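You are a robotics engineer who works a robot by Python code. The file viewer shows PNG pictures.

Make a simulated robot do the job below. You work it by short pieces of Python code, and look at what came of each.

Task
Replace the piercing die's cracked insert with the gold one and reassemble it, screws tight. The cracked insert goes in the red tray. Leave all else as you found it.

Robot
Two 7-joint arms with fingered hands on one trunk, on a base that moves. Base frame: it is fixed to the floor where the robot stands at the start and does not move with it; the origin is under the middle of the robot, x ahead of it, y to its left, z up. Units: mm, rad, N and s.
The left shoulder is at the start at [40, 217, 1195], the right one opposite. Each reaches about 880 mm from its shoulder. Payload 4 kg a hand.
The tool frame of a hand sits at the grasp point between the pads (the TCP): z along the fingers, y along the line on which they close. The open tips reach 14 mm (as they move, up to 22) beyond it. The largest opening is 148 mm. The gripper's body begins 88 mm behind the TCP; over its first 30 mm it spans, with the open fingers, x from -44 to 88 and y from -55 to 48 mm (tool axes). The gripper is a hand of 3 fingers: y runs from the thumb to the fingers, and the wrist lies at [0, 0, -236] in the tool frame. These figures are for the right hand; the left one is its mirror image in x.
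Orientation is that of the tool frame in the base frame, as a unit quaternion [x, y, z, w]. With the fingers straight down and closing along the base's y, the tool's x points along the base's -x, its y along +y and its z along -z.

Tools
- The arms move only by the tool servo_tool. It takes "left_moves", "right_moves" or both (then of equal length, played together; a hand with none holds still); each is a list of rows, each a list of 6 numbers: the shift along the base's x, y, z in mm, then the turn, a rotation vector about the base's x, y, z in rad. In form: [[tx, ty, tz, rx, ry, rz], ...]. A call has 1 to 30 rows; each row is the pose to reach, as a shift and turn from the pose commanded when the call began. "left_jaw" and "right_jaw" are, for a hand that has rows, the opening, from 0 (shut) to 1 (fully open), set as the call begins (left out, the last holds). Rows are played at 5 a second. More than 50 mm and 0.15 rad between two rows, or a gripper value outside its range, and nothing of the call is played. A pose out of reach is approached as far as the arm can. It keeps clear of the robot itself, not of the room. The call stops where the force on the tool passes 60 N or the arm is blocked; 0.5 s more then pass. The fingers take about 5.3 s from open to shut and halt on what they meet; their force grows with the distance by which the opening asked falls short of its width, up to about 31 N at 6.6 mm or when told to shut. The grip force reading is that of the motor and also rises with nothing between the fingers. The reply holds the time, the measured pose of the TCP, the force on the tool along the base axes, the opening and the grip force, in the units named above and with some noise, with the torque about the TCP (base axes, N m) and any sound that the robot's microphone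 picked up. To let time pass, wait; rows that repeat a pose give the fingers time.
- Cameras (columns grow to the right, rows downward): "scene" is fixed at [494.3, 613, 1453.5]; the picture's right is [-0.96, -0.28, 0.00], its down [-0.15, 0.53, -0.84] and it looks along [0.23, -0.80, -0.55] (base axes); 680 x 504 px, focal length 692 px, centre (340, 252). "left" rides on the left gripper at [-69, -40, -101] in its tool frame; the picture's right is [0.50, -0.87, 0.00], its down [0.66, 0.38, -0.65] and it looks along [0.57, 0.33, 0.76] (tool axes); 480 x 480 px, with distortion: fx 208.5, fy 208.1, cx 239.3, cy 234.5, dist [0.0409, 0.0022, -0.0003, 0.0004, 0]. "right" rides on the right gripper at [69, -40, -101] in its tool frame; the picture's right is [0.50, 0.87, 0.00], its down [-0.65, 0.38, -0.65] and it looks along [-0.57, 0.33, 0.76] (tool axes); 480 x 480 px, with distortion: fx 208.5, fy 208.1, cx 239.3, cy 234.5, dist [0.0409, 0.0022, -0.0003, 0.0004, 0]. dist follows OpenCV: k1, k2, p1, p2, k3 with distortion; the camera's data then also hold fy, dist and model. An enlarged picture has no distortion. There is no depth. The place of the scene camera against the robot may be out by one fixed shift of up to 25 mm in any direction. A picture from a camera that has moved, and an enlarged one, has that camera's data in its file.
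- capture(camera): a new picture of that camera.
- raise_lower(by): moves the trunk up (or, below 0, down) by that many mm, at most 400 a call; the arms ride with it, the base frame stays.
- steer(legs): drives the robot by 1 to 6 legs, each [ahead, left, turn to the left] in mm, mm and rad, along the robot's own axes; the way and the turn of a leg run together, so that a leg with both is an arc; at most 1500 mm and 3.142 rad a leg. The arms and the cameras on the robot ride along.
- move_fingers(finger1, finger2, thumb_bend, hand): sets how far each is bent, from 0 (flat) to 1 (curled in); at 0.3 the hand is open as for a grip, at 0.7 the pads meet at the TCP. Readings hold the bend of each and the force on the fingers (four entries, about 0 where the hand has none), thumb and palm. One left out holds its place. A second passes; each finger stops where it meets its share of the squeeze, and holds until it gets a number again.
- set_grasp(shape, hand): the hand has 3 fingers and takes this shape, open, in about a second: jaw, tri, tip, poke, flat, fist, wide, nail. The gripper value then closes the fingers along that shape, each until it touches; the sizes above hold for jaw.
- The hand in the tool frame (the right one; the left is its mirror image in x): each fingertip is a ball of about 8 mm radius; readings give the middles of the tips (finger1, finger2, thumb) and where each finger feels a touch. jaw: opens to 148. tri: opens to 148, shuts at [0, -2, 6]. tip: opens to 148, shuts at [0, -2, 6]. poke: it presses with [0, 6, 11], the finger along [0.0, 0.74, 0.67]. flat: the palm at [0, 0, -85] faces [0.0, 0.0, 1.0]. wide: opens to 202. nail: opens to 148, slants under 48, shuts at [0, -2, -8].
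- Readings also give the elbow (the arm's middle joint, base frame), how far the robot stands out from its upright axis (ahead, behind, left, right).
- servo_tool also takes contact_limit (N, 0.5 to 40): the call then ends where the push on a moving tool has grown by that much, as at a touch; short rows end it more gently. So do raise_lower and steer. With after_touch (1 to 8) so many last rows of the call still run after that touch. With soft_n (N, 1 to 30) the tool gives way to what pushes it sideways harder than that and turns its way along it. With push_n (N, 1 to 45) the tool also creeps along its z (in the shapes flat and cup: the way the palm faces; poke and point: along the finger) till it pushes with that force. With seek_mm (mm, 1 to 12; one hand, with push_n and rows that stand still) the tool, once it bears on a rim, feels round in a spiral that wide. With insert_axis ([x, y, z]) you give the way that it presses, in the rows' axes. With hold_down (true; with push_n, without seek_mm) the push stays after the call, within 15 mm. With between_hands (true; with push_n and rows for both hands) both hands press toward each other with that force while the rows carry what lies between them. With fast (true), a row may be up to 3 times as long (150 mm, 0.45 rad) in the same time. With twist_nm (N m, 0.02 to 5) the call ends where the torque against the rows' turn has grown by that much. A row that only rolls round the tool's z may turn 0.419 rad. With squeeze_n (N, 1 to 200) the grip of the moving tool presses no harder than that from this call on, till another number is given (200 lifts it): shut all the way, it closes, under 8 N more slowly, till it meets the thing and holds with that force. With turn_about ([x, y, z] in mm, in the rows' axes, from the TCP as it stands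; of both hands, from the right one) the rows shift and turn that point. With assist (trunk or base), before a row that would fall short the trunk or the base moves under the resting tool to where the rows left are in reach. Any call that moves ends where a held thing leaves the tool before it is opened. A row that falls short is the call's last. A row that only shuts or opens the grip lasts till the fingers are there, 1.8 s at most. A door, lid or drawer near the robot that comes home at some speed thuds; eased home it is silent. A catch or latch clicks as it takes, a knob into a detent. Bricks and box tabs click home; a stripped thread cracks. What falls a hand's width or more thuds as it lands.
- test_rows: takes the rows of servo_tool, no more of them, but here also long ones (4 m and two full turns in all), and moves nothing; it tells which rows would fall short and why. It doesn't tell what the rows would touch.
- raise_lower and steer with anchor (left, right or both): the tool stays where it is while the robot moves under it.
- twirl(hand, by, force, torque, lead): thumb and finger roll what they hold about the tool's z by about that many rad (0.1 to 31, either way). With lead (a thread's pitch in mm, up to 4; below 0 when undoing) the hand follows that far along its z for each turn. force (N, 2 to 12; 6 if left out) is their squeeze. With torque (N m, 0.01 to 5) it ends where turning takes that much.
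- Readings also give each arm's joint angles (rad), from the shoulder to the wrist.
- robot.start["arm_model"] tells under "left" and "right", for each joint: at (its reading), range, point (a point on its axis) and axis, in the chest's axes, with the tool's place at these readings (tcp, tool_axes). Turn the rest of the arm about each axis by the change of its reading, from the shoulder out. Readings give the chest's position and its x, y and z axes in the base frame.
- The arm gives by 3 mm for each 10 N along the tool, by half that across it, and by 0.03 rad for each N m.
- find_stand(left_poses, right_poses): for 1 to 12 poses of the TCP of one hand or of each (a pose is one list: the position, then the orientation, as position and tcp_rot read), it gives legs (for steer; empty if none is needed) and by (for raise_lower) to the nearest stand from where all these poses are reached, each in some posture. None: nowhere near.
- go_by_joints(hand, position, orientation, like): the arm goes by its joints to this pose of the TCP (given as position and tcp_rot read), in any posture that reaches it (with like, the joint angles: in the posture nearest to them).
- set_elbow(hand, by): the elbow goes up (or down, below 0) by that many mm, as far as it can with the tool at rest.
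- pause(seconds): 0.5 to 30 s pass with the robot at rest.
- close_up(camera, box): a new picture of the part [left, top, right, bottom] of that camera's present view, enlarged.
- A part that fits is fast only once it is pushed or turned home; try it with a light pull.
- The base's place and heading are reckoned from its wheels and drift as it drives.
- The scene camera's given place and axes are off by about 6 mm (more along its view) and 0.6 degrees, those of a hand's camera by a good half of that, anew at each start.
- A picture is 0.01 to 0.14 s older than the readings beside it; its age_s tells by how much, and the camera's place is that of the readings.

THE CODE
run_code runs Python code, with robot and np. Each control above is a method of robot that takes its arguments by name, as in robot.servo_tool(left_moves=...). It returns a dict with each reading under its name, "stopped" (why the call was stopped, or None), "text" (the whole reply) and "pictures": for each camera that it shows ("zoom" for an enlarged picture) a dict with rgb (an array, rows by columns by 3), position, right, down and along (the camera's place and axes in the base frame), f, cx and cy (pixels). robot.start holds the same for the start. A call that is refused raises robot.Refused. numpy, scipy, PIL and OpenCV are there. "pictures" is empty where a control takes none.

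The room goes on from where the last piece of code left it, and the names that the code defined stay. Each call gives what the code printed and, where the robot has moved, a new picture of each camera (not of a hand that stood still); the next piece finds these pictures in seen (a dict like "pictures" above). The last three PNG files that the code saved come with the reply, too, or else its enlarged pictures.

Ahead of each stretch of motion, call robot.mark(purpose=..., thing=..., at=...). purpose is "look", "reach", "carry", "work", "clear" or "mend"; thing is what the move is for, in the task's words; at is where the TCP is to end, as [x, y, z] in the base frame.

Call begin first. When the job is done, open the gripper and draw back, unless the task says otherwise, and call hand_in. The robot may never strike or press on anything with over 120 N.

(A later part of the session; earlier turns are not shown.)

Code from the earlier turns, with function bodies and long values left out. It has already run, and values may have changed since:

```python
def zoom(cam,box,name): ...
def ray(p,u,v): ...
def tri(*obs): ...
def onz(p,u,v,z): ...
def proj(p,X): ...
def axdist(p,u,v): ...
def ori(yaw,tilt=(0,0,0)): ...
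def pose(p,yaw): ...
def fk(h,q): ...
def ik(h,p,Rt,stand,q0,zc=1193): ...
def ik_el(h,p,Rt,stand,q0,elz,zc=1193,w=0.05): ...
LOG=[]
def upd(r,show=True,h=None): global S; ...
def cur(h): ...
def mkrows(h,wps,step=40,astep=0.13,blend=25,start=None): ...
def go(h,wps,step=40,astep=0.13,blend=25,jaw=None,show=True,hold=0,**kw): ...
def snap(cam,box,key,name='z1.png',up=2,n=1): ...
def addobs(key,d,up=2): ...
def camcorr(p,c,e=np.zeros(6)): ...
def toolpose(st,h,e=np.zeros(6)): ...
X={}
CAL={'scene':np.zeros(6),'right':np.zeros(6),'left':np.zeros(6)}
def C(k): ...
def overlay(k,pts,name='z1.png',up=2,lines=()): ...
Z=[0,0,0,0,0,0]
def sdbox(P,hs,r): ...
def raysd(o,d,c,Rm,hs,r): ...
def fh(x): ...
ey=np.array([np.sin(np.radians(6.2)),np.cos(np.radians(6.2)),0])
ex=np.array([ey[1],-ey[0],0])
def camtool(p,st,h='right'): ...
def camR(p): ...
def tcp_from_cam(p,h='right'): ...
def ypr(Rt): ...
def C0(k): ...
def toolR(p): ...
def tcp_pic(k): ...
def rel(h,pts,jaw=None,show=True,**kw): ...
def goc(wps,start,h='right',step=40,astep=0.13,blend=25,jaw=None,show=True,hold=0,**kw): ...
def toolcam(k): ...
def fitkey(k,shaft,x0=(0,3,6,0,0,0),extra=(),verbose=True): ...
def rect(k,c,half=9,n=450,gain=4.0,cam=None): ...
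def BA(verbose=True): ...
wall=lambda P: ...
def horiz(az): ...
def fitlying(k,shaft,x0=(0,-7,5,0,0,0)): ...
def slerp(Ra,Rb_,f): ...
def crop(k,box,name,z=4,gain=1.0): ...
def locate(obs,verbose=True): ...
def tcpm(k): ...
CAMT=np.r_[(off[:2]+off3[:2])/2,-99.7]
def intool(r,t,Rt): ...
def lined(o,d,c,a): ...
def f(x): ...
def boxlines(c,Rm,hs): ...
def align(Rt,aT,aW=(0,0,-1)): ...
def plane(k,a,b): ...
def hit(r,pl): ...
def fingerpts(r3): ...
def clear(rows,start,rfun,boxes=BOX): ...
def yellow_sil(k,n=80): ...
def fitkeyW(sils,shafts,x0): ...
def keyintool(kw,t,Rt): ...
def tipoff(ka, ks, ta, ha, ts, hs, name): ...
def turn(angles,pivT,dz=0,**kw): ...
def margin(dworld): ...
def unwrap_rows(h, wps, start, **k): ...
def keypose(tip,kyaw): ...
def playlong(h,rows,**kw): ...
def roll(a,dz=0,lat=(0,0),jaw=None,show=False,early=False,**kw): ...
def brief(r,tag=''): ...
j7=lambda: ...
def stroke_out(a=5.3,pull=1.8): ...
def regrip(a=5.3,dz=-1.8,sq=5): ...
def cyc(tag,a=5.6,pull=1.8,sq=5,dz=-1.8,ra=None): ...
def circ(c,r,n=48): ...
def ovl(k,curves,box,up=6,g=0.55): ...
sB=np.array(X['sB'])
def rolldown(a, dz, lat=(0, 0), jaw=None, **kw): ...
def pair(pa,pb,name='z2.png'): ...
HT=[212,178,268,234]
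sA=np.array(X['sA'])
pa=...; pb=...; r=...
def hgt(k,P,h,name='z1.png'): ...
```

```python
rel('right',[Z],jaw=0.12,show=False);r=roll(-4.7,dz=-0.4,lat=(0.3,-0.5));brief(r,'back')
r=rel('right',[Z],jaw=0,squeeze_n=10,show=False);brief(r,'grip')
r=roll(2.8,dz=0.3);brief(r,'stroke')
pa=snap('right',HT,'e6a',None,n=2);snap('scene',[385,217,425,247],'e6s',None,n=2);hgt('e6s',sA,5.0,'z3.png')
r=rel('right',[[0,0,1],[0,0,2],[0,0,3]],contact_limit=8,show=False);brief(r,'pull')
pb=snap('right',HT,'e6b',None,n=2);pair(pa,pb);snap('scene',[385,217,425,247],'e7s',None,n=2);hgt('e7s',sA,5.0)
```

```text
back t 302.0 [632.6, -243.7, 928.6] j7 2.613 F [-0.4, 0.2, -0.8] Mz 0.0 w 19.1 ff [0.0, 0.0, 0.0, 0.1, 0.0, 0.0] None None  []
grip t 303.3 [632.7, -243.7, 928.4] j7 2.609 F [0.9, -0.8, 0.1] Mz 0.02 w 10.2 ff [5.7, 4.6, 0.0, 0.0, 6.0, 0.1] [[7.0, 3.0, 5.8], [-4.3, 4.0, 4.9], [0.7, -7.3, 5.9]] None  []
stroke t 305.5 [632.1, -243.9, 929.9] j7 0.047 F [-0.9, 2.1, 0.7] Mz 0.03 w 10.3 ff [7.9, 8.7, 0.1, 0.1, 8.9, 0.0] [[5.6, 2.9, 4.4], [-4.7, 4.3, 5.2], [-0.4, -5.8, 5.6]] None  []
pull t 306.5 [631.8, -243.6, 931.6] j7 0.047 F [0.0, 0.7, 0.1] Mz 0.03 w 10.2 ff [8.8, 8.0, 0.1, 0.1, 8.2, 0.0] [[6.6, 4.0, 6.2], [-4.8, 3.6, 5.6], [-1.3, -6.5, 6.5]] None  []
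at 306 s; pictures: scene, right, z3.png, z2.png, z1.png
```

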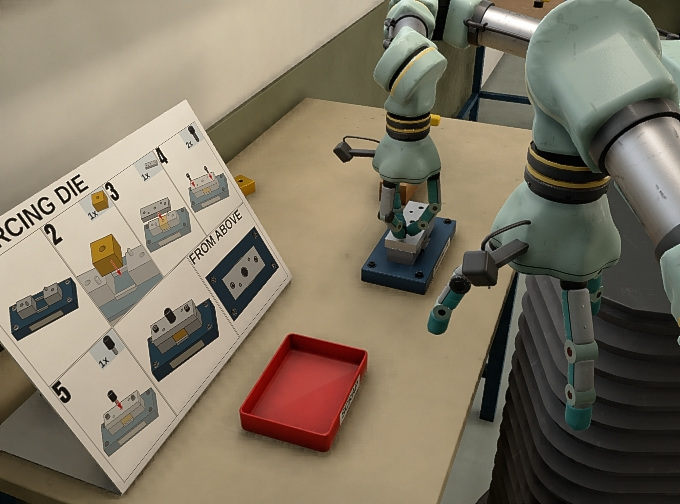

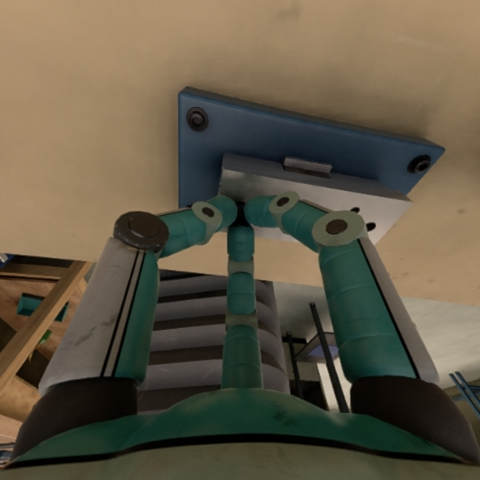

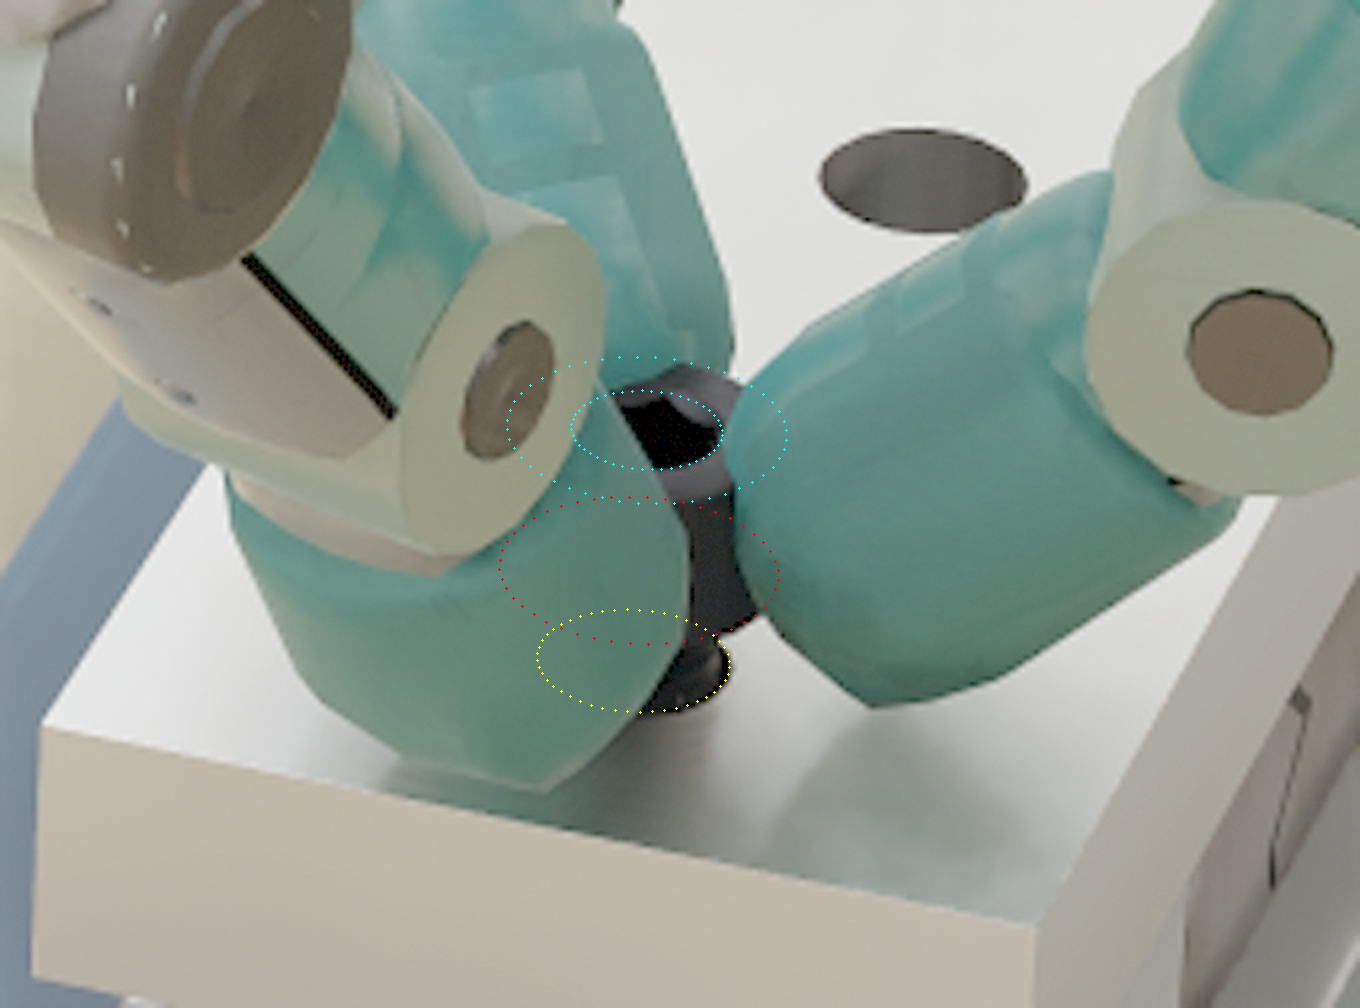

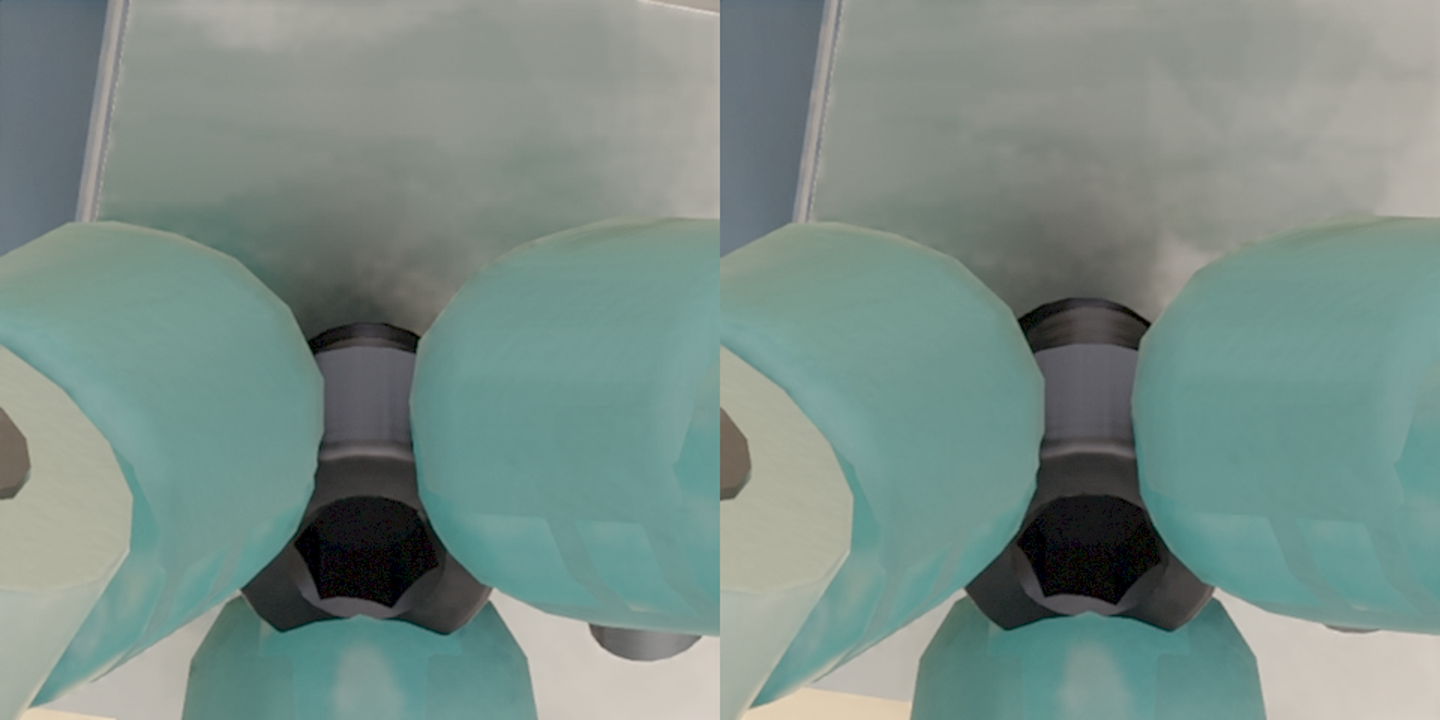

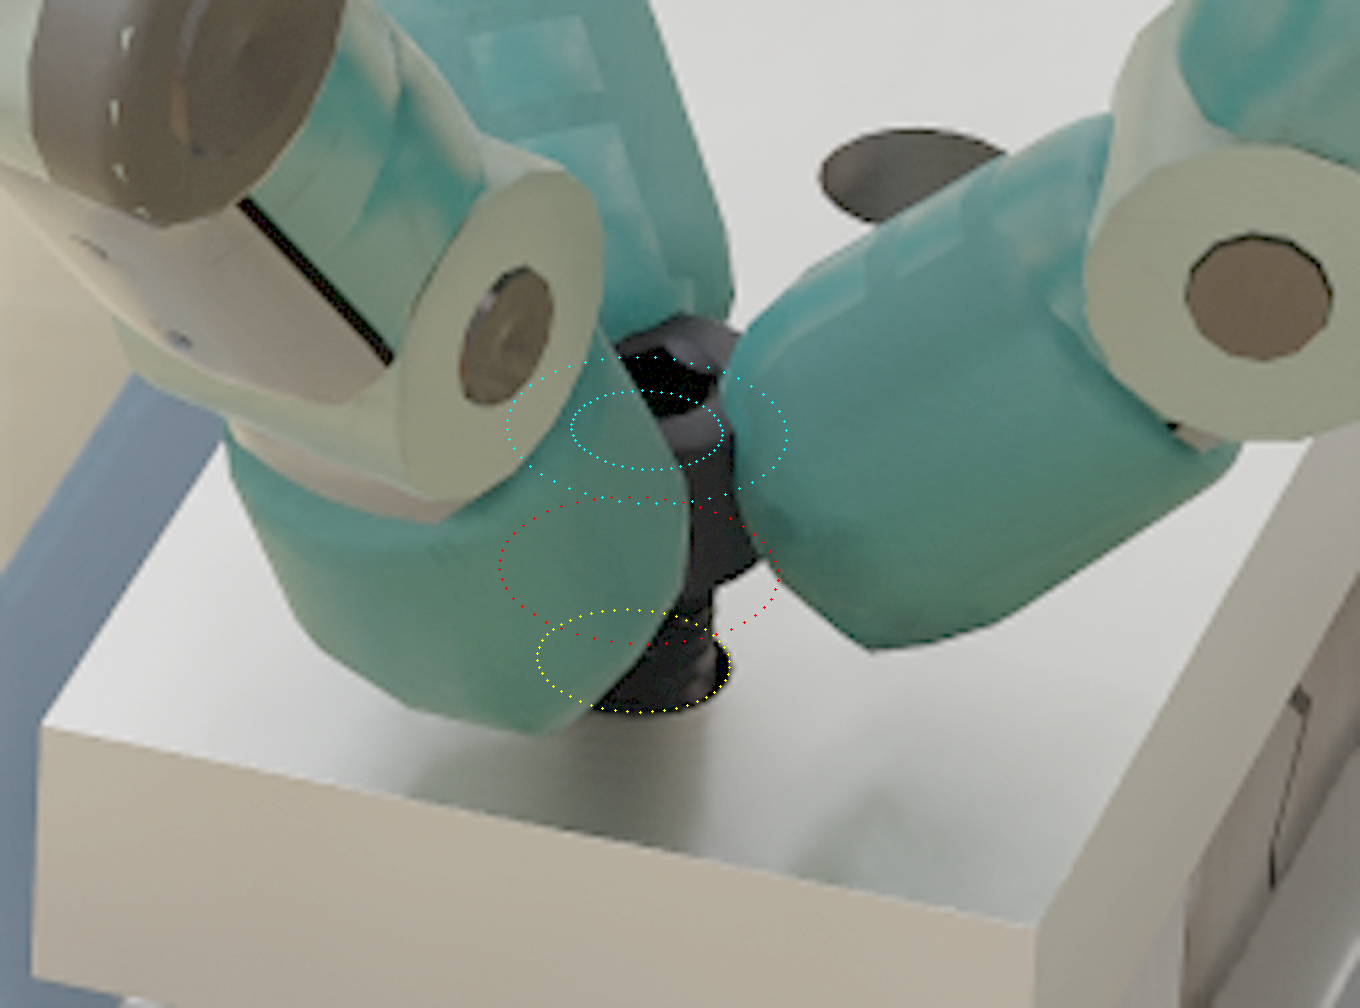

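```python
h1=np.array(X['h1'])
robot.mark(purpose='carry',thing='second screw: to a hole of the wooden block',at=[689,-464.5,906])
p0,Rr=cur('right')
r=rel('right',[[0,0,4],[0,0,10],[0,0,16]],contact_limit=6,show=False);brief(r,'lift')
assert not r['stopped']
p0,Rr=cur('right')
go('right',[(p0+[0,0,14],None),([h1[0]-8,h1[1]+28,956],ori(157)),([h1[0]+1.0,h1[1],927],ori(157))],step=35,blend=15)
snap('right',[190,140,290,240],'f1a','z2.png',n=2);snap('scene',[372,148,432,193],'f1s','z1.png',n=2);
```

```text
lift t 307.6 [631.8, -243.6, 948.2] j7 0.031 F [-0.7, 0.1, -0.3] Mz 0.0 w 10.2 ff [8.2, 8.3, 0.0, 0.0, 8.1, 0.1] [[5.8, 3.1, 6.4], [-3.8, 4.1, 5.4], [-1.3, -5.2, 5.4]] None  []
t 310.7 stopped: None
  right [687.2, -465.1, 927.4] ypr [157.16  -0.14   0.09] F [-0.5, 0.3, -0.3] M [0.0, 0.02, 0.02] w 10.1 gf 10.4
    tips [[9.6, 7.9, 5.0], [-9.4, 6.0, 5.7], [-0.7, -11.7, 5.8]] bend [0.68, 0.69, 0.67] ff [8.1, 8.7, 0.0, 0.1, 7.8, 0.0] q [1.873, 1.253, -1.81, 2.103, -2.079, 1.895, -0.668]
    {'right_touch': [[5.3, 4.5, 6.2], [-4.2, 4.0, 6.2], [-0.5, -5.2, 6.6]], "right joints allow a turn about the tool's z of": [4.189, -2.443]}
at 311 s; pictures: scene, right, z2.png, z1.png
```

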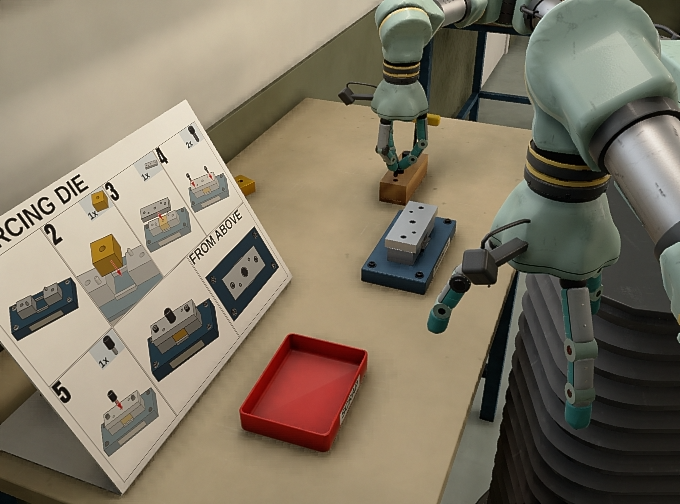

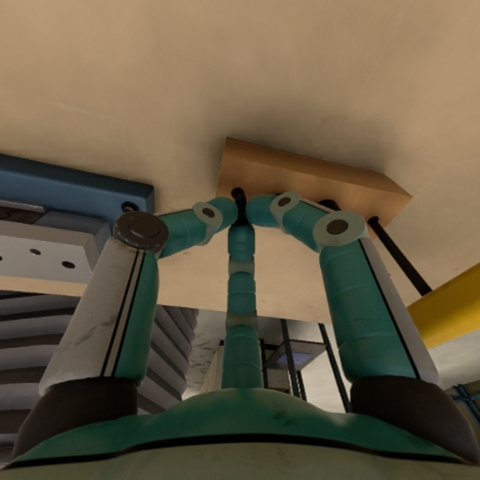

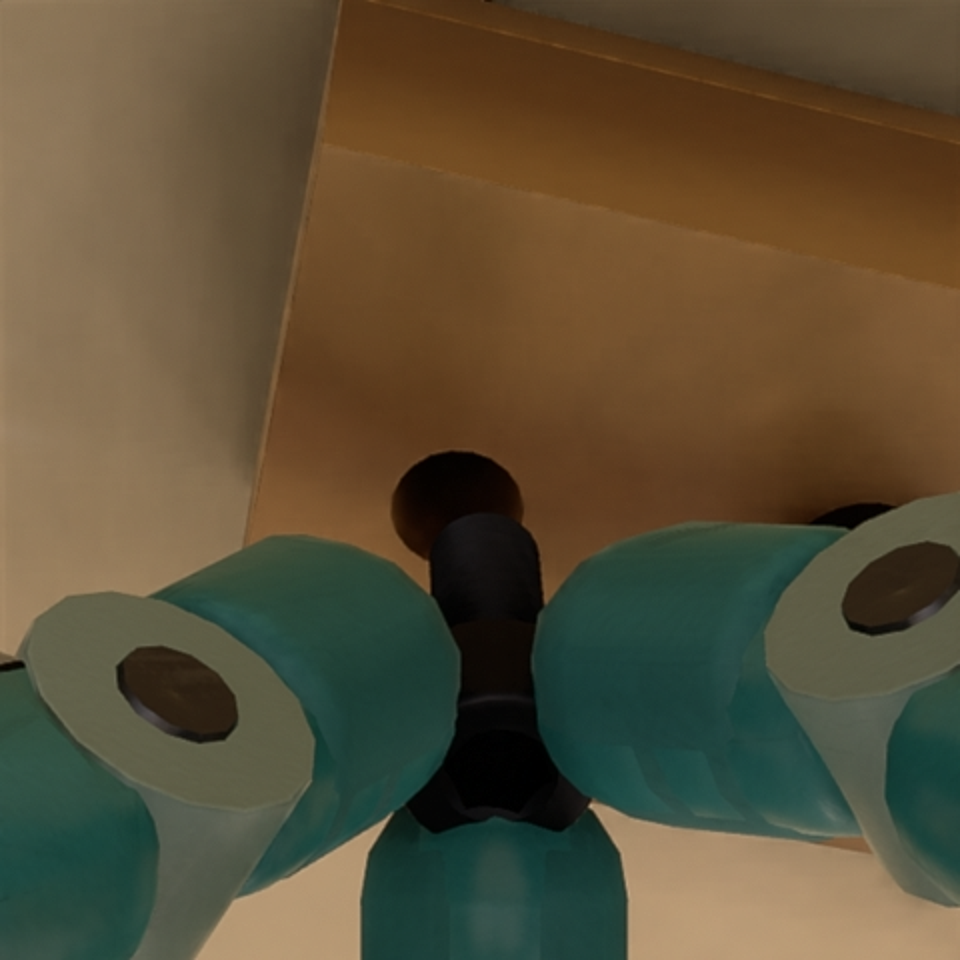

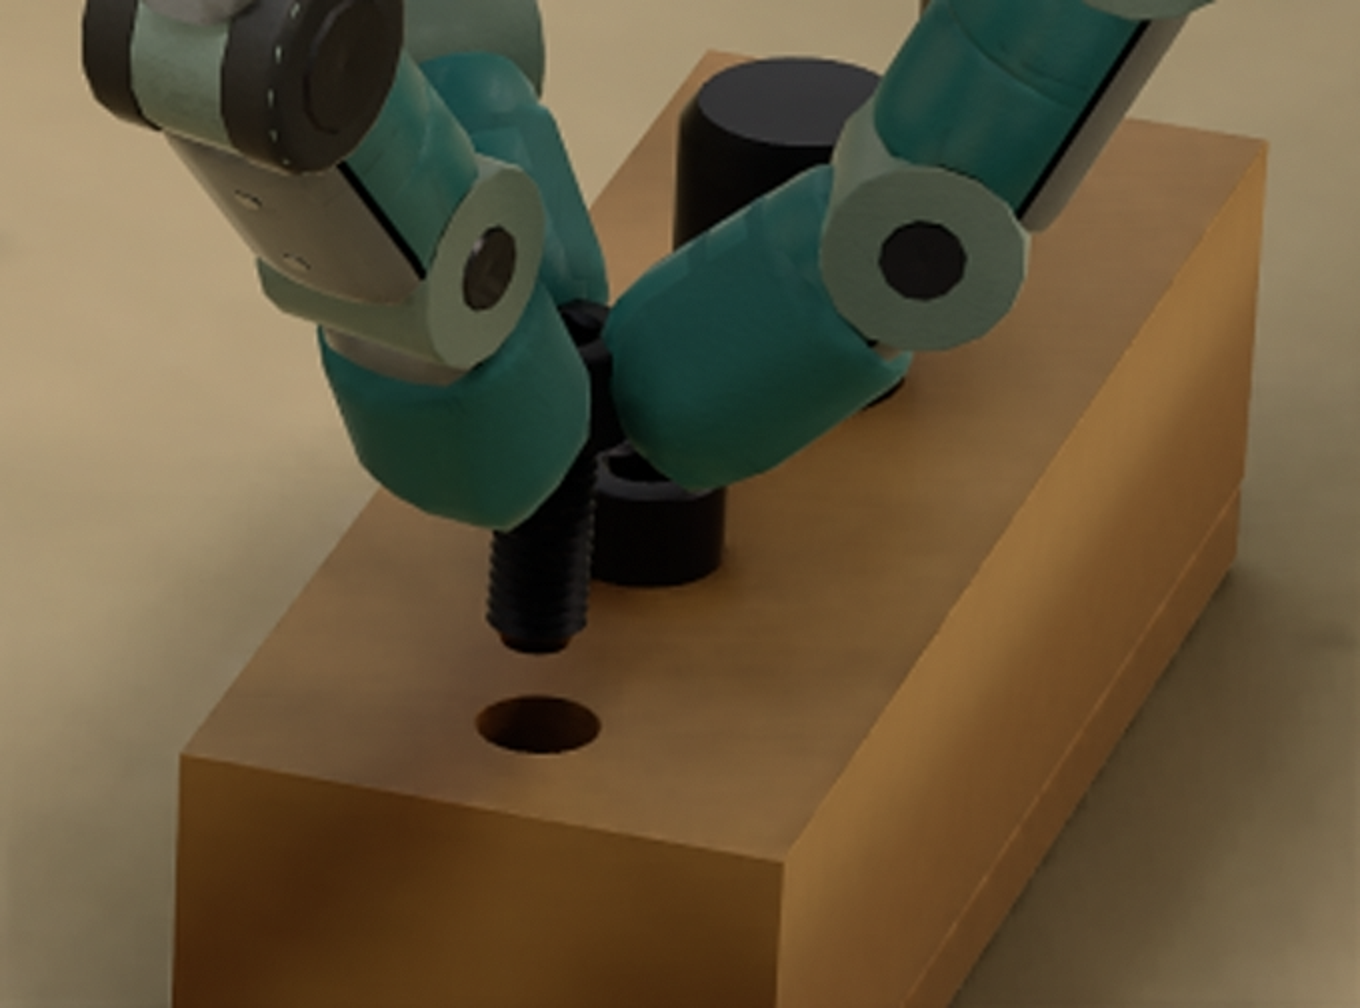

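```python
d=tipoff('f1a','f1s',(484,556),(457,506),(537,622),(538,724),'h1')
rows=[[d[0],d[1],z] for z in (-3,-7,-11,-15,-19,-21.5)]
r=rel('right',rows,contact_limit=2.5,show=False);brief(r,'in')
snap('scene',[372,148,432,193],'f2s','z1.png',n=2);
print(CAL,CAMT)
```

```text
offset [-0.69  1.98 -8.16] res px [ 0.63  2.   -1.96  1.07]
in t 312.5 [686.2, -463.2, 904.9] j7 -0.63 F [-0.4, 0.0, -1.4] Mz -0.03 w 10.2 ff [7.8, 8.7, 0.1, 0.0, 8.1, 0.0] [[5.8, 4.7, 5.5], [-3.5, 3.6, 6.5], [-1.3, -6.0, 6.1]] None  []
{'scene': array([-9.08, 14.56, 14.97,  0.  , -0.  , -0.01]), 'right': array([-2.55,  1.28,  0.26, -0.  , -0.  ,  0.  ]), 'left': array([ 0.,  0.,  0., -0.,  0.,  0.])} [ 67.16 -39.85 -99.7 ]
at 313 s; pictures: scene, right, z1.png
```

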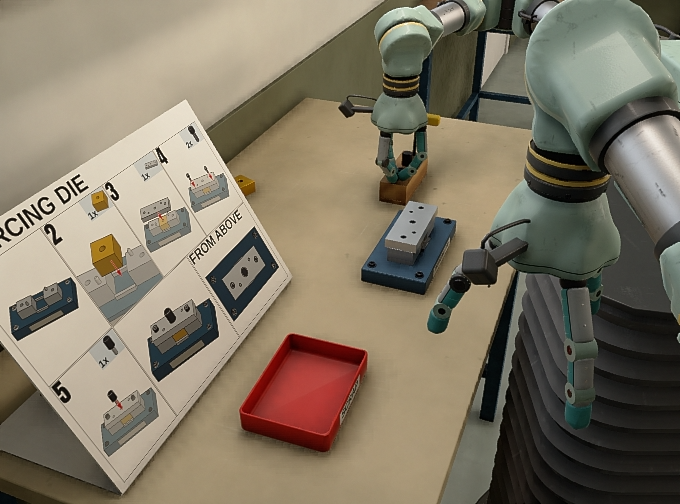

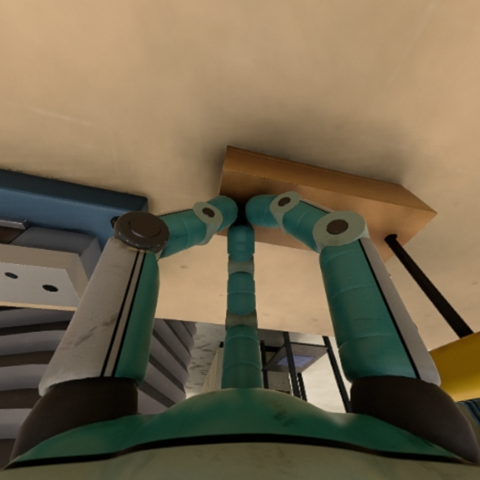

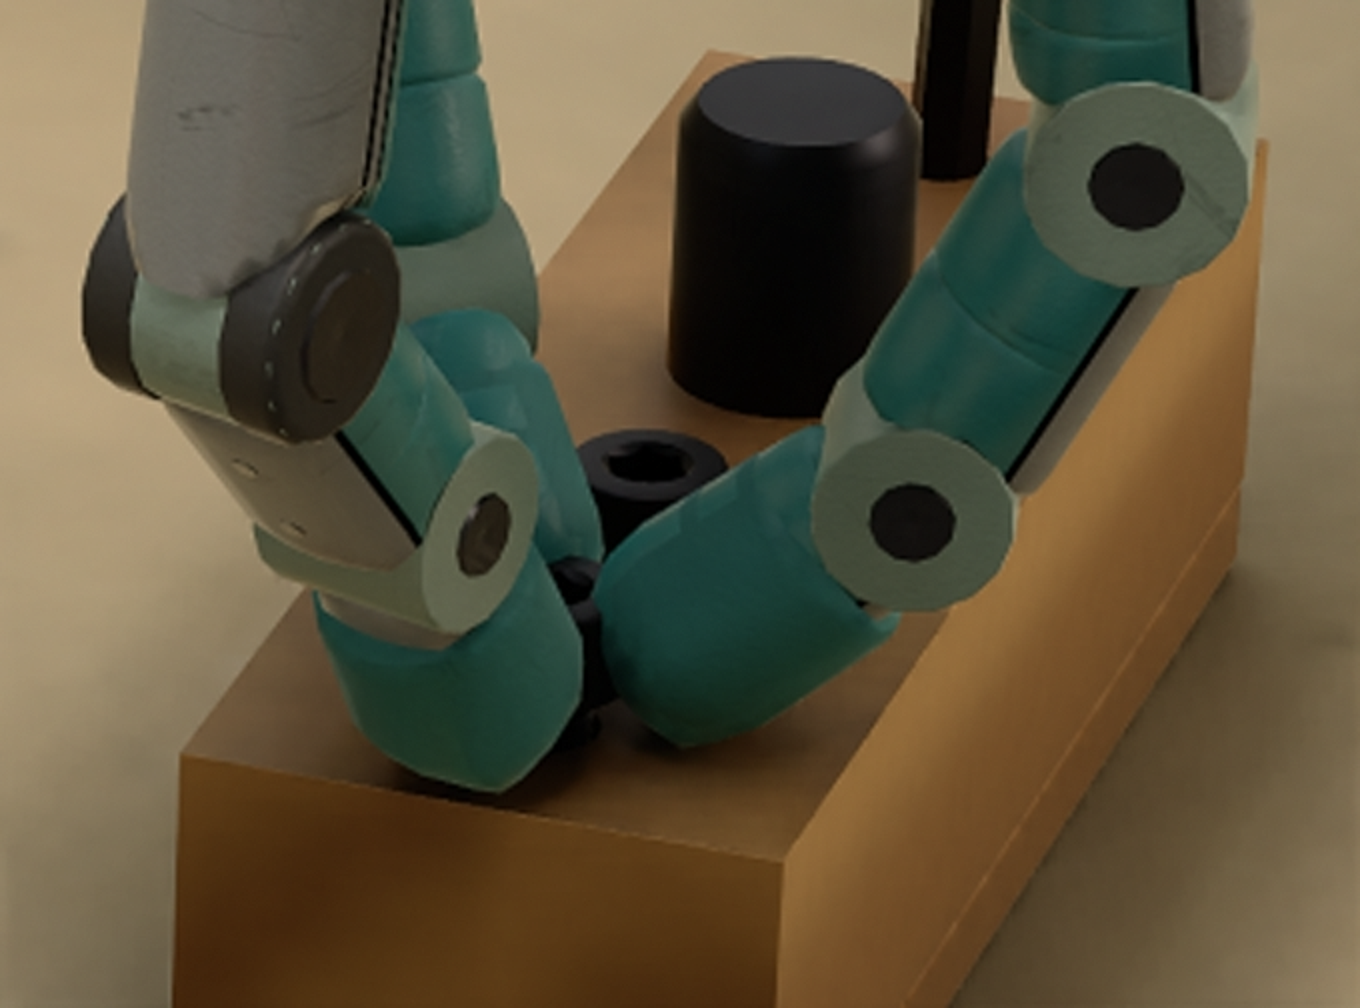

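```python
for L in LOG:
    if L['time']<135 and max(L['right_finger forces'])>1: print(L['time'],L['right_shape'],L['right_bend'],L['right_fingertips'],L['right_finger forces'],L.get('right_touch'),L['right_force'])
```

```text
16.7 jaw [0.66, 0.66, 0.66] [[13.4, 8.0, 5.9], [-13.3, 7.8, 6.4], [0.2, -15.5, 6.5]] [9.3, 10.3, 0.0, 0.0, 9.8, 0.1] [[9.3, 4.1, 5.6], [-9.3, 4.6, 6.2], [-0.1, -10.2, 6.1]] [-0.5, 0.5, -0.3]
20.1 jaw [0.67, 0.66, 0.66] [[13.4, 8.0, 5.9], [-13.3, 7.8, 6.4], [0.2, -15.5, 6.5]] [12.5, 14.1, 0.0, 0.1, 13.9, 0.0] [[9.3, 5.2, 5.4], [-8.6, 5.5, 6.1], [0.2, -9.7, 7.0]] [-0.8, 0.5, -1.1]
23.8 jaw [0.67, 0.66, 0.66] [[13.8, 7.3, 5.2], [-13.3, 7.8, 6.4], [0.2, -15.5, 6.5]] [12.8, 13.7, 0.0, 0.0, 14.0, 0.0] [[9.2, 4.1, 6.1], [-9.0, 5.9, 7.2], [-0.1, -10.2, 6.0]] [0.3, 0.5, -0.6]
25.2 jaw [0.67, 0.66, 0.66] [[13.8, 7.3, 5.2], [-13.3, 7.8, 6.4], [0.2, -15.5, 6.5]] [12.7, 13.6, 0.0, 0.0, 14.0, 0.0] [[8.8, 4.7, 6.3], [-9.3, 4.8, 5.8], [0.4, -9.6, 5.5]] [0.5, -0.1, -0.3]
27.6 jaw [0.67, 0.66, 0.66] [[13.8, 7.3, 5.2], [-13.3, 7.8, 6.4], [0.2, -15.5, 6.5]] [13.6, 14.5, 0.1, 0.0, 14.4, 0.0] [[8.3, 3.6, 4.7], [-9.0, 4.6, 6.5], [0.4, -10.7, 6.2]] [0.2, -0.5, 2.6]
34.6 fingers [0.57, 0.57, 0.7] [[27.0, 20.5, 5.9], [-26.7, 19.8, 5.7], [0.0, -9.0, 7.9]] [8.5, 8.2, 0.1, 0.1, 17.9, 0.0] [[26.7, 14.2, 5.8], [-26.9, 13.7, 6.6], [-0.2, -3.8, 8.0]] [-0.7, 0.9, -0.7]
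35.6 fingers [0.58, 0.58, 0.69] [[26.5, 16.5, 7.0], [-26.2, 16.0, 7.9], [-0.2, -12.4, 6.3]] [11.0, 11.2, 0.1, 0.0, 21.3, 0.0] [[25.2, 11.6, 7.3], [-26.5, 9.4, 7.4], [-0.3, -7.0, 7.6]] [0.7, -1.0, -0.3]
37.8 fingers [0.57, 0.58, 0.69] [[26.5, 16.5, 7.0], [-26.2, 16.0, 7.9], [-0.2, -12.4, 6.3]] [10.9, 11.0, 0.0, 0.1, 21.8, 0.0] [[26.1, 10.7, 6.9], [-26.4, 10.3, 6.3], [-0.2, -8.1, 8.1]] [-0.3, -0.1, -0.8]
49.5 jaw [0.68, 0.67, 0.62] [[9.6, 8.2, 3.8], [-12.2, 7.6, 3.6], [0.3, -22.8, 6.4]] [4.1, 3.5, 0.0, 0.0, 7.3, 0.0] [[9.7, 2.4, 4.0], [-12.1, 3.6, 4.4], [0.2, -16.3, 4.9]] [-0.7, 0.4, 0.3]
51.1 jaw [0.68, 0.67, 0.62] [[10.0, 7.0, 3.5], [-13.5, 7.6, 3.8], [0.3, -22.8, 6.4]] [4.4, 3.9, 0.1, 0.0, 8.2, 0.1] [[9.8, 1.1, 4.4], [-12.8, 0.9, 3.8], [0.7, -16.6, 6.6]] [0.0, 0.0, -0.4]
55.1 jaw [0.68, 0.67, 0.62] [[10.0, 7.0, 3.5], [-13.5, 7.6, 3.8], [0.3, -22.8, 6.4]] [4.7, 3.9, 0.0, 0.0, 8.0, 0.1] [[10.1, 1.5, 5.6], [-12.4, 1.3, 3.9], [0.0, -17.0, 6.0]] [0.1, -0.3, -1.5]
59.8 jaw [0.68, 0.67, 0.62] [[10.0, 7.0, 3.5], [-13.5, 7.6, 3.8], [0.3, -22.8, 6.4]] [4.6, 3.9, 0.0, 0.0, 7.8, 0.0] [[10.0, 1.6, 5.2], [-13.7, 0.6, 4.4], [-0.2, -17.7, 6.0]] [0.2, 0.6, -0.9]
64.0 jaw [0.69, 0.67, 0.62] [[10.0, 7.0, 3.5], [-13.5, 7.6, 3.8], [0.2, -23.0, 6.3]] [4.9, 3.9, 0.0, 0.1, 8.4, 0.1] [[10.6, 1.3, 4.8], [-12.5, 1.1, 3.4], [-0.1, -16.8, 6.1]] [0.0, -0.1, -1.1]
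76.5 jaw [0.65, 0.66, 0.43] [[15.0, 8.1, 5.7], [-13.7, 6.6, 5.0], [-0.2, -62.8, 4.3]] [8.0, 7.7, 0.0, 0.0, 10.8, 0.1] [[9.7, 8.5, 5.7], [-8.3, 7.4, 4.4], [0.0, -57.9, 4.3]] [5.6, -0.8, 0.7]
78.1 jaw [0.64, 0.65, 0.43] [[16.6, 11.5, 6.3], [-13.2, 10.4, 6.4], [-0.2, -60.5, 5.9]] [8.7, 8.8, 0.0, 0.0, 6.6, 0.1] [[10.1, 11.4, 5.4], [-8.4, 10.1, 5.3], [-0.7, -54.3, 6.1]] [1.1, 0.5, -0.6]
79.8 jaw [0.64, 0.65, 0.44] [[15.5, 13.4, 5.7], [-13.7, 11.4, 5.8], [0.0, -60.4, 6.7]] [9.1, 9.0, 0.1, 0.1, 5.7, 0.0] [[9.4, 13.1, 5.8], [-8.0, 11.0, 5.8], [-0.2, -54.1, 6.2]] [0.4, -0.1, 0.1]
83.8 jaw [0.64, 0.65, 0.44] [[15.5, 13.4, 5.7], [-13.7, 11.4, 5.8], [0.0, -60.4, 6.7]] [9.2, 9.1, 0.1, 0.0, 5.7, 0.0] [[9.9, 13.6, 5.9], [-7.5, 12.2, 4.9], [0.2, -53.6, 5.8]] [0.6, -0.1, -0.4]
85.9 jaw [0.64, 0.65, 0.44] [[15.5, 13.4, 5.7], [-13.7, 11.4, 5.8], [-0.3, -59.0, 5.7]] [9.3, 9.5, 0.0, 0.1, 5.9, 0.1] [[10.4, 12.0, 5.9], [-7.9, 11.2, 5.7], [-0.3, -53.8, 5.3]] [0.1, -0.5, 1.3]
87.4 jaw [0.64, 0.65, 0.44] [[15.5, 13.4, 5.7], [-13.7, 11.4, 5.8], [0.7, -59.8, 5.6]] [9.3, 9.3, 0.0, 0.1, 5.3, 0.0] [[9.3, 12.4, 5.2], [-8.6, 10.8, 5.9], [-0.2, -53.9, 6.2]] [0.2, 0.0, 1.5]
88.2 jaw [0.64, 0.65, 0.44] [[16.1, 12.2, 6.5], [-12.8, 10.8, 5.6], [0.7, -59.8, 5.6]] [9.3, 9.4, 0.0, 0.0, 5.5, 0.1] [[10.4, 12.2, 6.0], [-7.2, 11.0, 6.3], [-0.3, -53.7, 5.5]] [0.9, -0.8, -0.7]
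89.0 jaw [0.64, 0.65, 0.44] [[16.1, 12.2, 6.5], [-12.8, 10.8, 5.6], [0.7, -59.8, 5.6]] [9.2, 9.3, 0.0, 0.1, 5.5, 0.0] [[9.9, 12.3, 5.9], [-8.3, 10.4, 5.9], [0.2, -54.5, 6.2]] [0.2, 0.3, -1.3]
91.6 jaw [0.64, 0.65, 0.44] [[16.1, 12.2, 6.5], [-12.8, 10.8, 5.6], [0.7, -59.8, 5.6]] [9.4, 9.5, 0.0, 0.0, 5.6, 0.1] [[9.8, 12.0, 6.4], [-7.9, 11.3, 6.4], [0.3, -54.6, 5.2]] [0.0, 0.0, 1.1]
92.4 jaw [0.64, 0.65, 0.45] [[14.3, 12.4, 5.7], [-12.8, 10.8, 5.6], [-0.2, -57.7, 5.1]] [17.7, 17.7, 0.0, 0.0, 14.0, 0.1] [[10.4, 12.2, 5.9], [-7.8, 10.8, 5.5], [0.2, -53.6, 6.5]] [1.1, 0.4, 2.4]
94.3 jaw [0.64, 0.65, 0.45] [[13.5, 13.1, 5.7], [-13.5, 12.5, 5.7], [-0.2, -57.7, 5.1]] [18.2, 18.2, 0.0, 0.0, 10.9, 0.0] [[9.5, 12.9, 6.5], [-8.9, 11.4, 6.1], [-0.2, -53.5, 5.6]] [0.7, 0.4, 3.3]
97.9 jaw [0.64, 0.65, 0.45] [[13.5, 13.1, 5.7], [-13.5, 12.5, 5.7], [-0.2, -57.7, 5.1]] [17.9, 18.3, 0.0, 0.0, 10.4, 0.1] [[8.8, 13.7, 5.8], [-8.8, 11.4, 6.3], [-0.4, -52.5, 6.6]] [-0.1, 0.3, 2.5]
100.5 jaw [0.64, 0.65, 0.45] [[13.5, 13.1, 5.7], [-13.5, 12.5, 5.7], [-0.2, -57.7, 5.1]] [17.8, 18.3, 0.0, 0.0, 10.8, 0.0] [[9.7, 13.1, 6.3], [-7.7, 12.2, 4.9], [-0.1, -53.8, 7.0]] [-1.1, 1.4, 3.6]
104.5 jaw [0.64, 0.65, 0.45] [[13.3, 14.0, 6.5], [-13.5, 12.5, 5.7], [0.5, -58.1, 6.0]] [17.7, 17.9, 0.0, 0.0, 10.1, 0.0] [[10.0, 13.6, 6.4], [-7.9, 12.1, 6.0], [0.5, -51.5, 6.4]] [-0.1, 0.2, -0.7]
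106.2 jaw [0.64, 0.65, 0.45] [[13.3, 14.0, 6.5], [-13.5, 12.5, 5.7], [0.5, -58.1, 6.0]] [17.6, 17.9, 0.1, 0.0, 10.1, 0.0] [[9.9, 13.6, 6.3], [-8.6, 11.5, 5.8], [-0.3, -52.3, 5.4]] [0.6, -0.5, -0.7]
107.8 jaw [0.64, 0.65, 0.45] [[13.3, 14.0, 6.5], [-13.5, 12.5, 5.7], [0.5, -58.1, 6.0]] [17.5, 17.6, 0.0, 0.0, 9.9, 0.0] [[9.3, 14.1, 6.2], [-9.0, 12.7, 6.5], [0.1, -51.9, 5.3]] [-0.2, -0.2, -1.3]
109.0 jaw [0.64, 0.65, 0.45] [[13.3, 14.0, 6.5], [-13.5, 12.5, 5.7], [0.5, -58.1, 6.0]] [17.4, 17.6, 0.1, 0.0, 9.9, 0.0] [[9.0, 13.6, 6.4], [-9.0, 12.0, 6.0], [-0.3, -51.6, 5.4]] [-0.1, 0.4, -0.5]
109.9 jaw [0.64, 0.65, 0.45] [[13.3, 14.0, 6.5], [-13.5, 12.5, 5.7], [0.5, -58.1, 6.0]] [17.5, 17.6, 0.0, 0.0, 9.9, 0.0] [[9.2, 14.0, 6.0], [-9.0, 12.1, 6.0], [0.1, -51.9, 5.4]] [-0.5, -0.5, 0.4]
112.3 jaw [0.64, 0.65, 0.45] [[13.3, 14.0, 6.5], [-13.5, 12.5, 5.7], [0.5, -58.1, 6.0]] [17.8, 18.1, 0.0, 0.0, 9.9, 0.0] [[9.1, 13.8, 6.4], [-8.6, 12.2, 6.3], [0.3, -51.6, 5.8]] [0.6, 0.3, 0.7]
113.1 jaw [0.64, 0.65, 0.45] [[13.3, 14.0, 6.5], [-13.5, 12.5, 5.7], [0.5, -58.1, 6.0]] [17.7, 18.0, 0.0, 0.0, 10.1, 0.0] [[8.5, 13.8, 6.3], [-8.4, 12.0, 5.8], [-0.2, -52.1, 5.7]] [0.4, -0.4, 1.2]
113.7 jaw [0.64, 0.65, 0.45] [[13.3, 14.0, 6.5], [-13.5, 12.5, 5.7], [0.5, -58.1, 6.0]] [17.8, 18.1, 0.0, 0.0, 10.0, 0.0] [[8.5, 14.1, 5.7], [-8.6, 12.4, 5.7], [-0.2, -52.2, 5.4]] [-0.7, -0.3, 2.8]
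114.5 jaw [0.64, 0.65, 0.45] [[13.3, 14.0, 6.5], [-13.5, 12.5, 5.7], [0.5, -58.1, 6.0]] [17.6, 18.4, 0.1, 0.0, 10.0, 0.0] [[8.6, 14.2, 5.8], [-9.5, 12.6, 5.8], [0.4, -51.6, 5.8]] [-0.1, 1.5, 2.7]
115.2 jaw [0.64, 0.65, 0.45] [[13.3, 14.0, 6.5], [-13.5, 12.5, 5.7], [0.5, -58.1, 6.0]] [17.6, 18.3, 0.0, 0.0, 9.9, 0.0] [[9.0, 13.5, 5.9], [-9.3, 12.5, 6.2], [-0.1, -51.6, 5.9]] [0.0, 0.8, 2.2]
116.0 jaw [0.64, 0.65, 0.45] [[13.3, 14.0, 6.5], [-13.5, 12.5, 5.7], [0.5, -58.1, 6.0]] [17.6, 18.3, 0.0, 0.0, 10.0, 0.0] [[9.2, 14.1, 5.8], [-9.2, 11.9, 5.8], [0.0, -51.6, 6.4]] [0.5, 0.4, 2.6]
120.2 jaw [0.64, 0.65, 0.45] [[13.3, 14.0, 6.5], [-13.5, 12.5, 5.7], [0.5, -58.1, 6.0]] [17.5, 17.5, 0.0, 0.0, 11.3, 0.1] [[9.2, 14.1, 5.7], [-9.6, 11.5, 5.7], [0.6, -53.1, 5.8]] [-2.3, -0.4, 0.8]
121.4 jaw [0.64, 0.65, 0.45] [[13.3, 14.0, 6.5], [-13.5, 12.5, 5.7], [0.5, -58.1, 6.0]] [17.6, 17.8, 0.0, 0.0, 10.3, 0.1] [[8.6, 14.8, 5.6], [-9.2, 12.4, 6.5], [0.0, -52.2, 5.9]] [1.4, 0.5, -0.5]
127.7 jaw [0.64, 0.65, 0.45] [[13.3, 14.0, 6.5], [-13.5, 12.5, 5.7], [0.5, -58.1, 6.0]] [17.5, 17.7, 0.0, 0.0, 10.2, 0.1] [[8.9, 14.6, 5.8], [-9.1, 12.3, 6.6], [-0.4, -52.7, 5.8]] [0.0, 0.0, -1.5]
131.0 jaw [0.64, 0.65, 0.45] [[13.3, 14.0, 6.5], [-13.5, 12.5, 5.7], [0.5, -58.1, 6.0]] [17.4, 17.6, 0.0, 0.1, 10.3, 0.1] [[8.7, 14.2, 6.0], [-8.4, 11.8, 5.6], [-0.1, -51.9, 7.1]] [0.3, 0.2, -0.4]
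at 313 s; pictures: none, as the robot has not moved
```

```python
robot.mark(purpose='clear',thing='second screw',at=[686,-463,945])
r=rel('right',[[0,0,0.6]],jaw=0.145,show=False);brief(r,'open')
robot.mark(purpose='reach',thing='stripper plate',at=[626.8,-284.5,915])
p0,Rr=cur('right')
go('right',[(p0+[0,0,50],None),([630,-295,962],ori(173.8)),([626.8,-284.5,937],ori(173.8))],step=22,blend=25,jaw=0.88)
snap('right',[60,40,420,400],'g1a','z2.png',n=2);snap('scene',[355,180,468,264],'g1s','z1.png',n=2);
```

```text
open t 313.7 [686.2, -464.0, 905.3] j7 -0.627 F [-0.2, -0.2, 0.3] Mz -0.02 w 21.0 ff [0.0, 0.0, 0.0, 0.0, 0.0, 0.0] None None  []
t 317.5 stopped: None
  right [628.5, -284.5, 936.4] ypr [173.35  -0.12   0.11] F [-0.4, 0.3, -0.1] M [0.02, -0.01, 0.02] w 130.1 gf 0.0
    tips [[62.8, 36.8, 5.6], [-62.9, 36.4, 5.3], [0.0, -73.0, 5.9]] bend [0.35, 0.35, 0.35] ff [0.0, 0.1, 0.1, 0.0, 0.0, 0.0] q [1.785, 0.777, -1.667, 2.244, -2.002, 1.836, -0.305]
    {"right joints allow a turn about the tool's z of": [3.84, -2.793]}
at 317 s; pictures: scene, right, z2.png, z1.png
```

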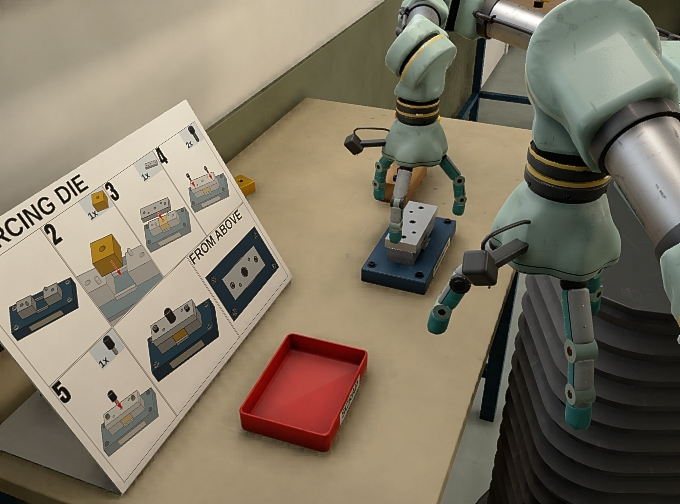

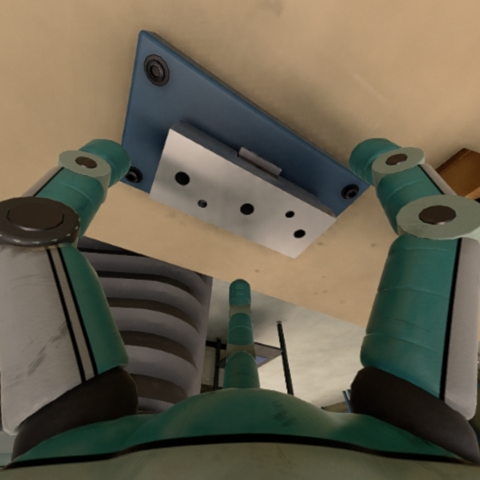

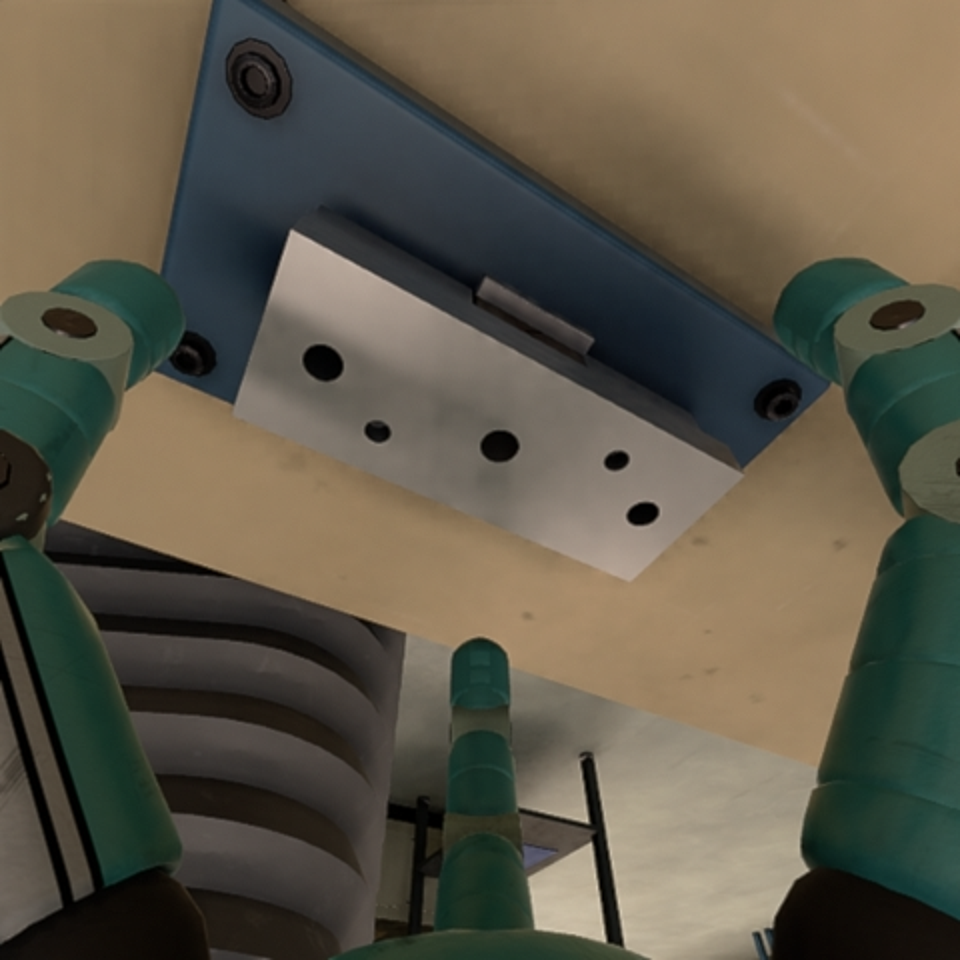

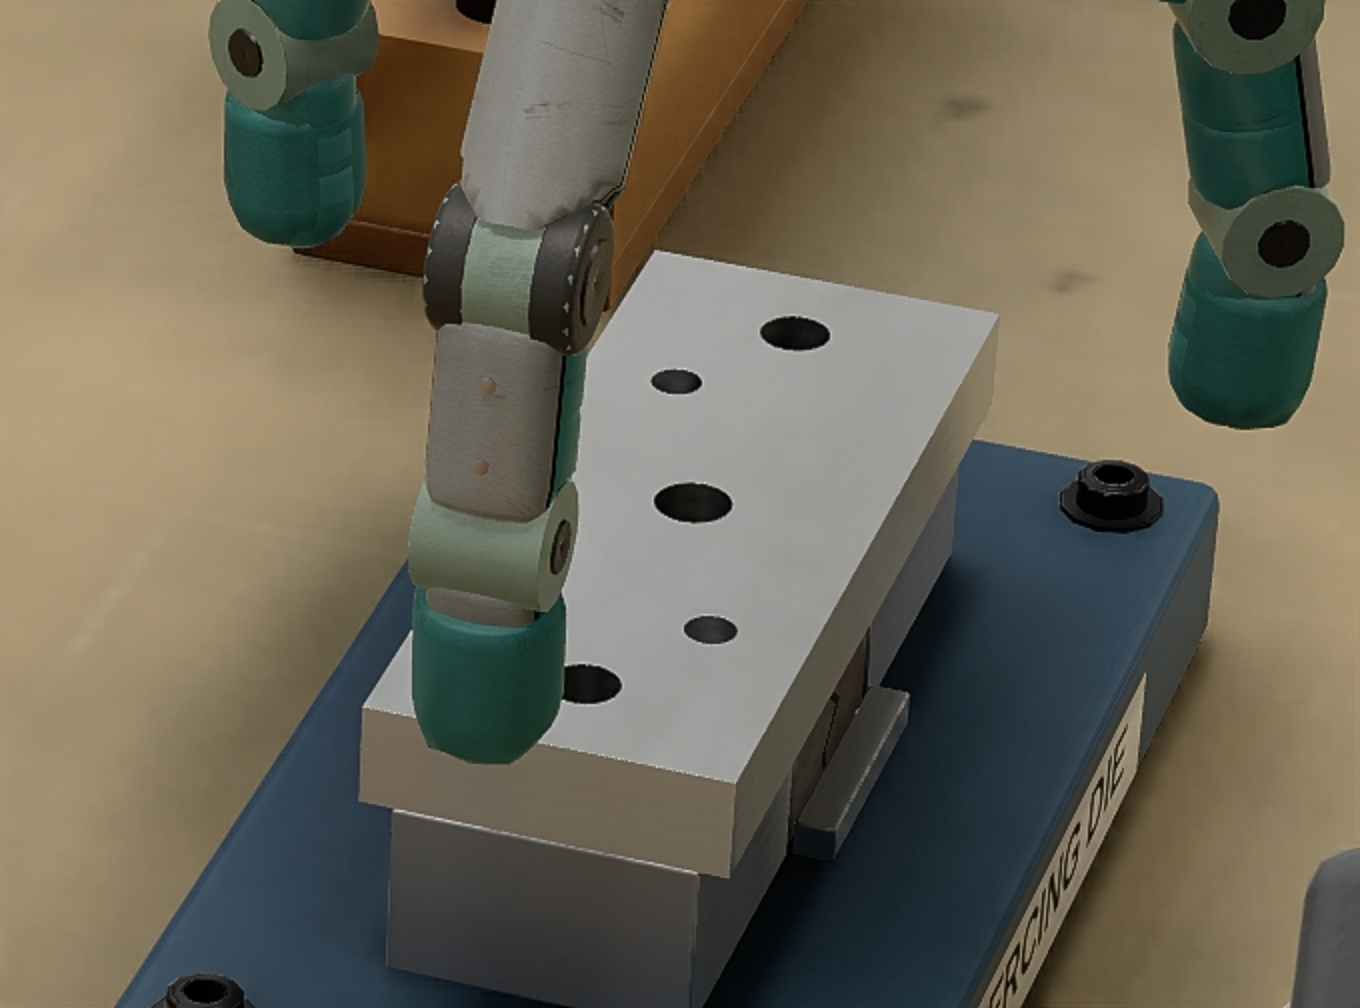

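```python
X['hA']=np.array([*sA[:2],913.7]);X['hB']=np.array([*sB[:2],913.7])
T,Rt=locate({'g1a':{'p_nl':(290,230),'p_nr':(233,416),'p_fl':(744,471),'p_fr':(631,581),'ph':(499.5,446),'dA':(377.5,431.5),'dB':(616.5,460.5),'hA':(323,363),'hB':(642.5,514)}})
pc0=np.mean([X[k] for k in ('p_nl','p_nr','p_fl','p_fr')],0)
print(T,ypr(Rt),pc0,Rt.inv().apply(pc0-T),ex,ey)
```

```text
loc e [ 0.73  2.15  0.51 -0.08 -0.02 -0.23] max res 3.4
[ 627.58 -285.27  937.14] [173.06  -0.14   0.02] [ 624.83 -291.55  913.66] [-2.03  6.58 23.48] [ 0.99 -0.11  0.  ] [0.11 0.99 0.  ]
at 317 s; pictures: none, as the robot has not moved
```

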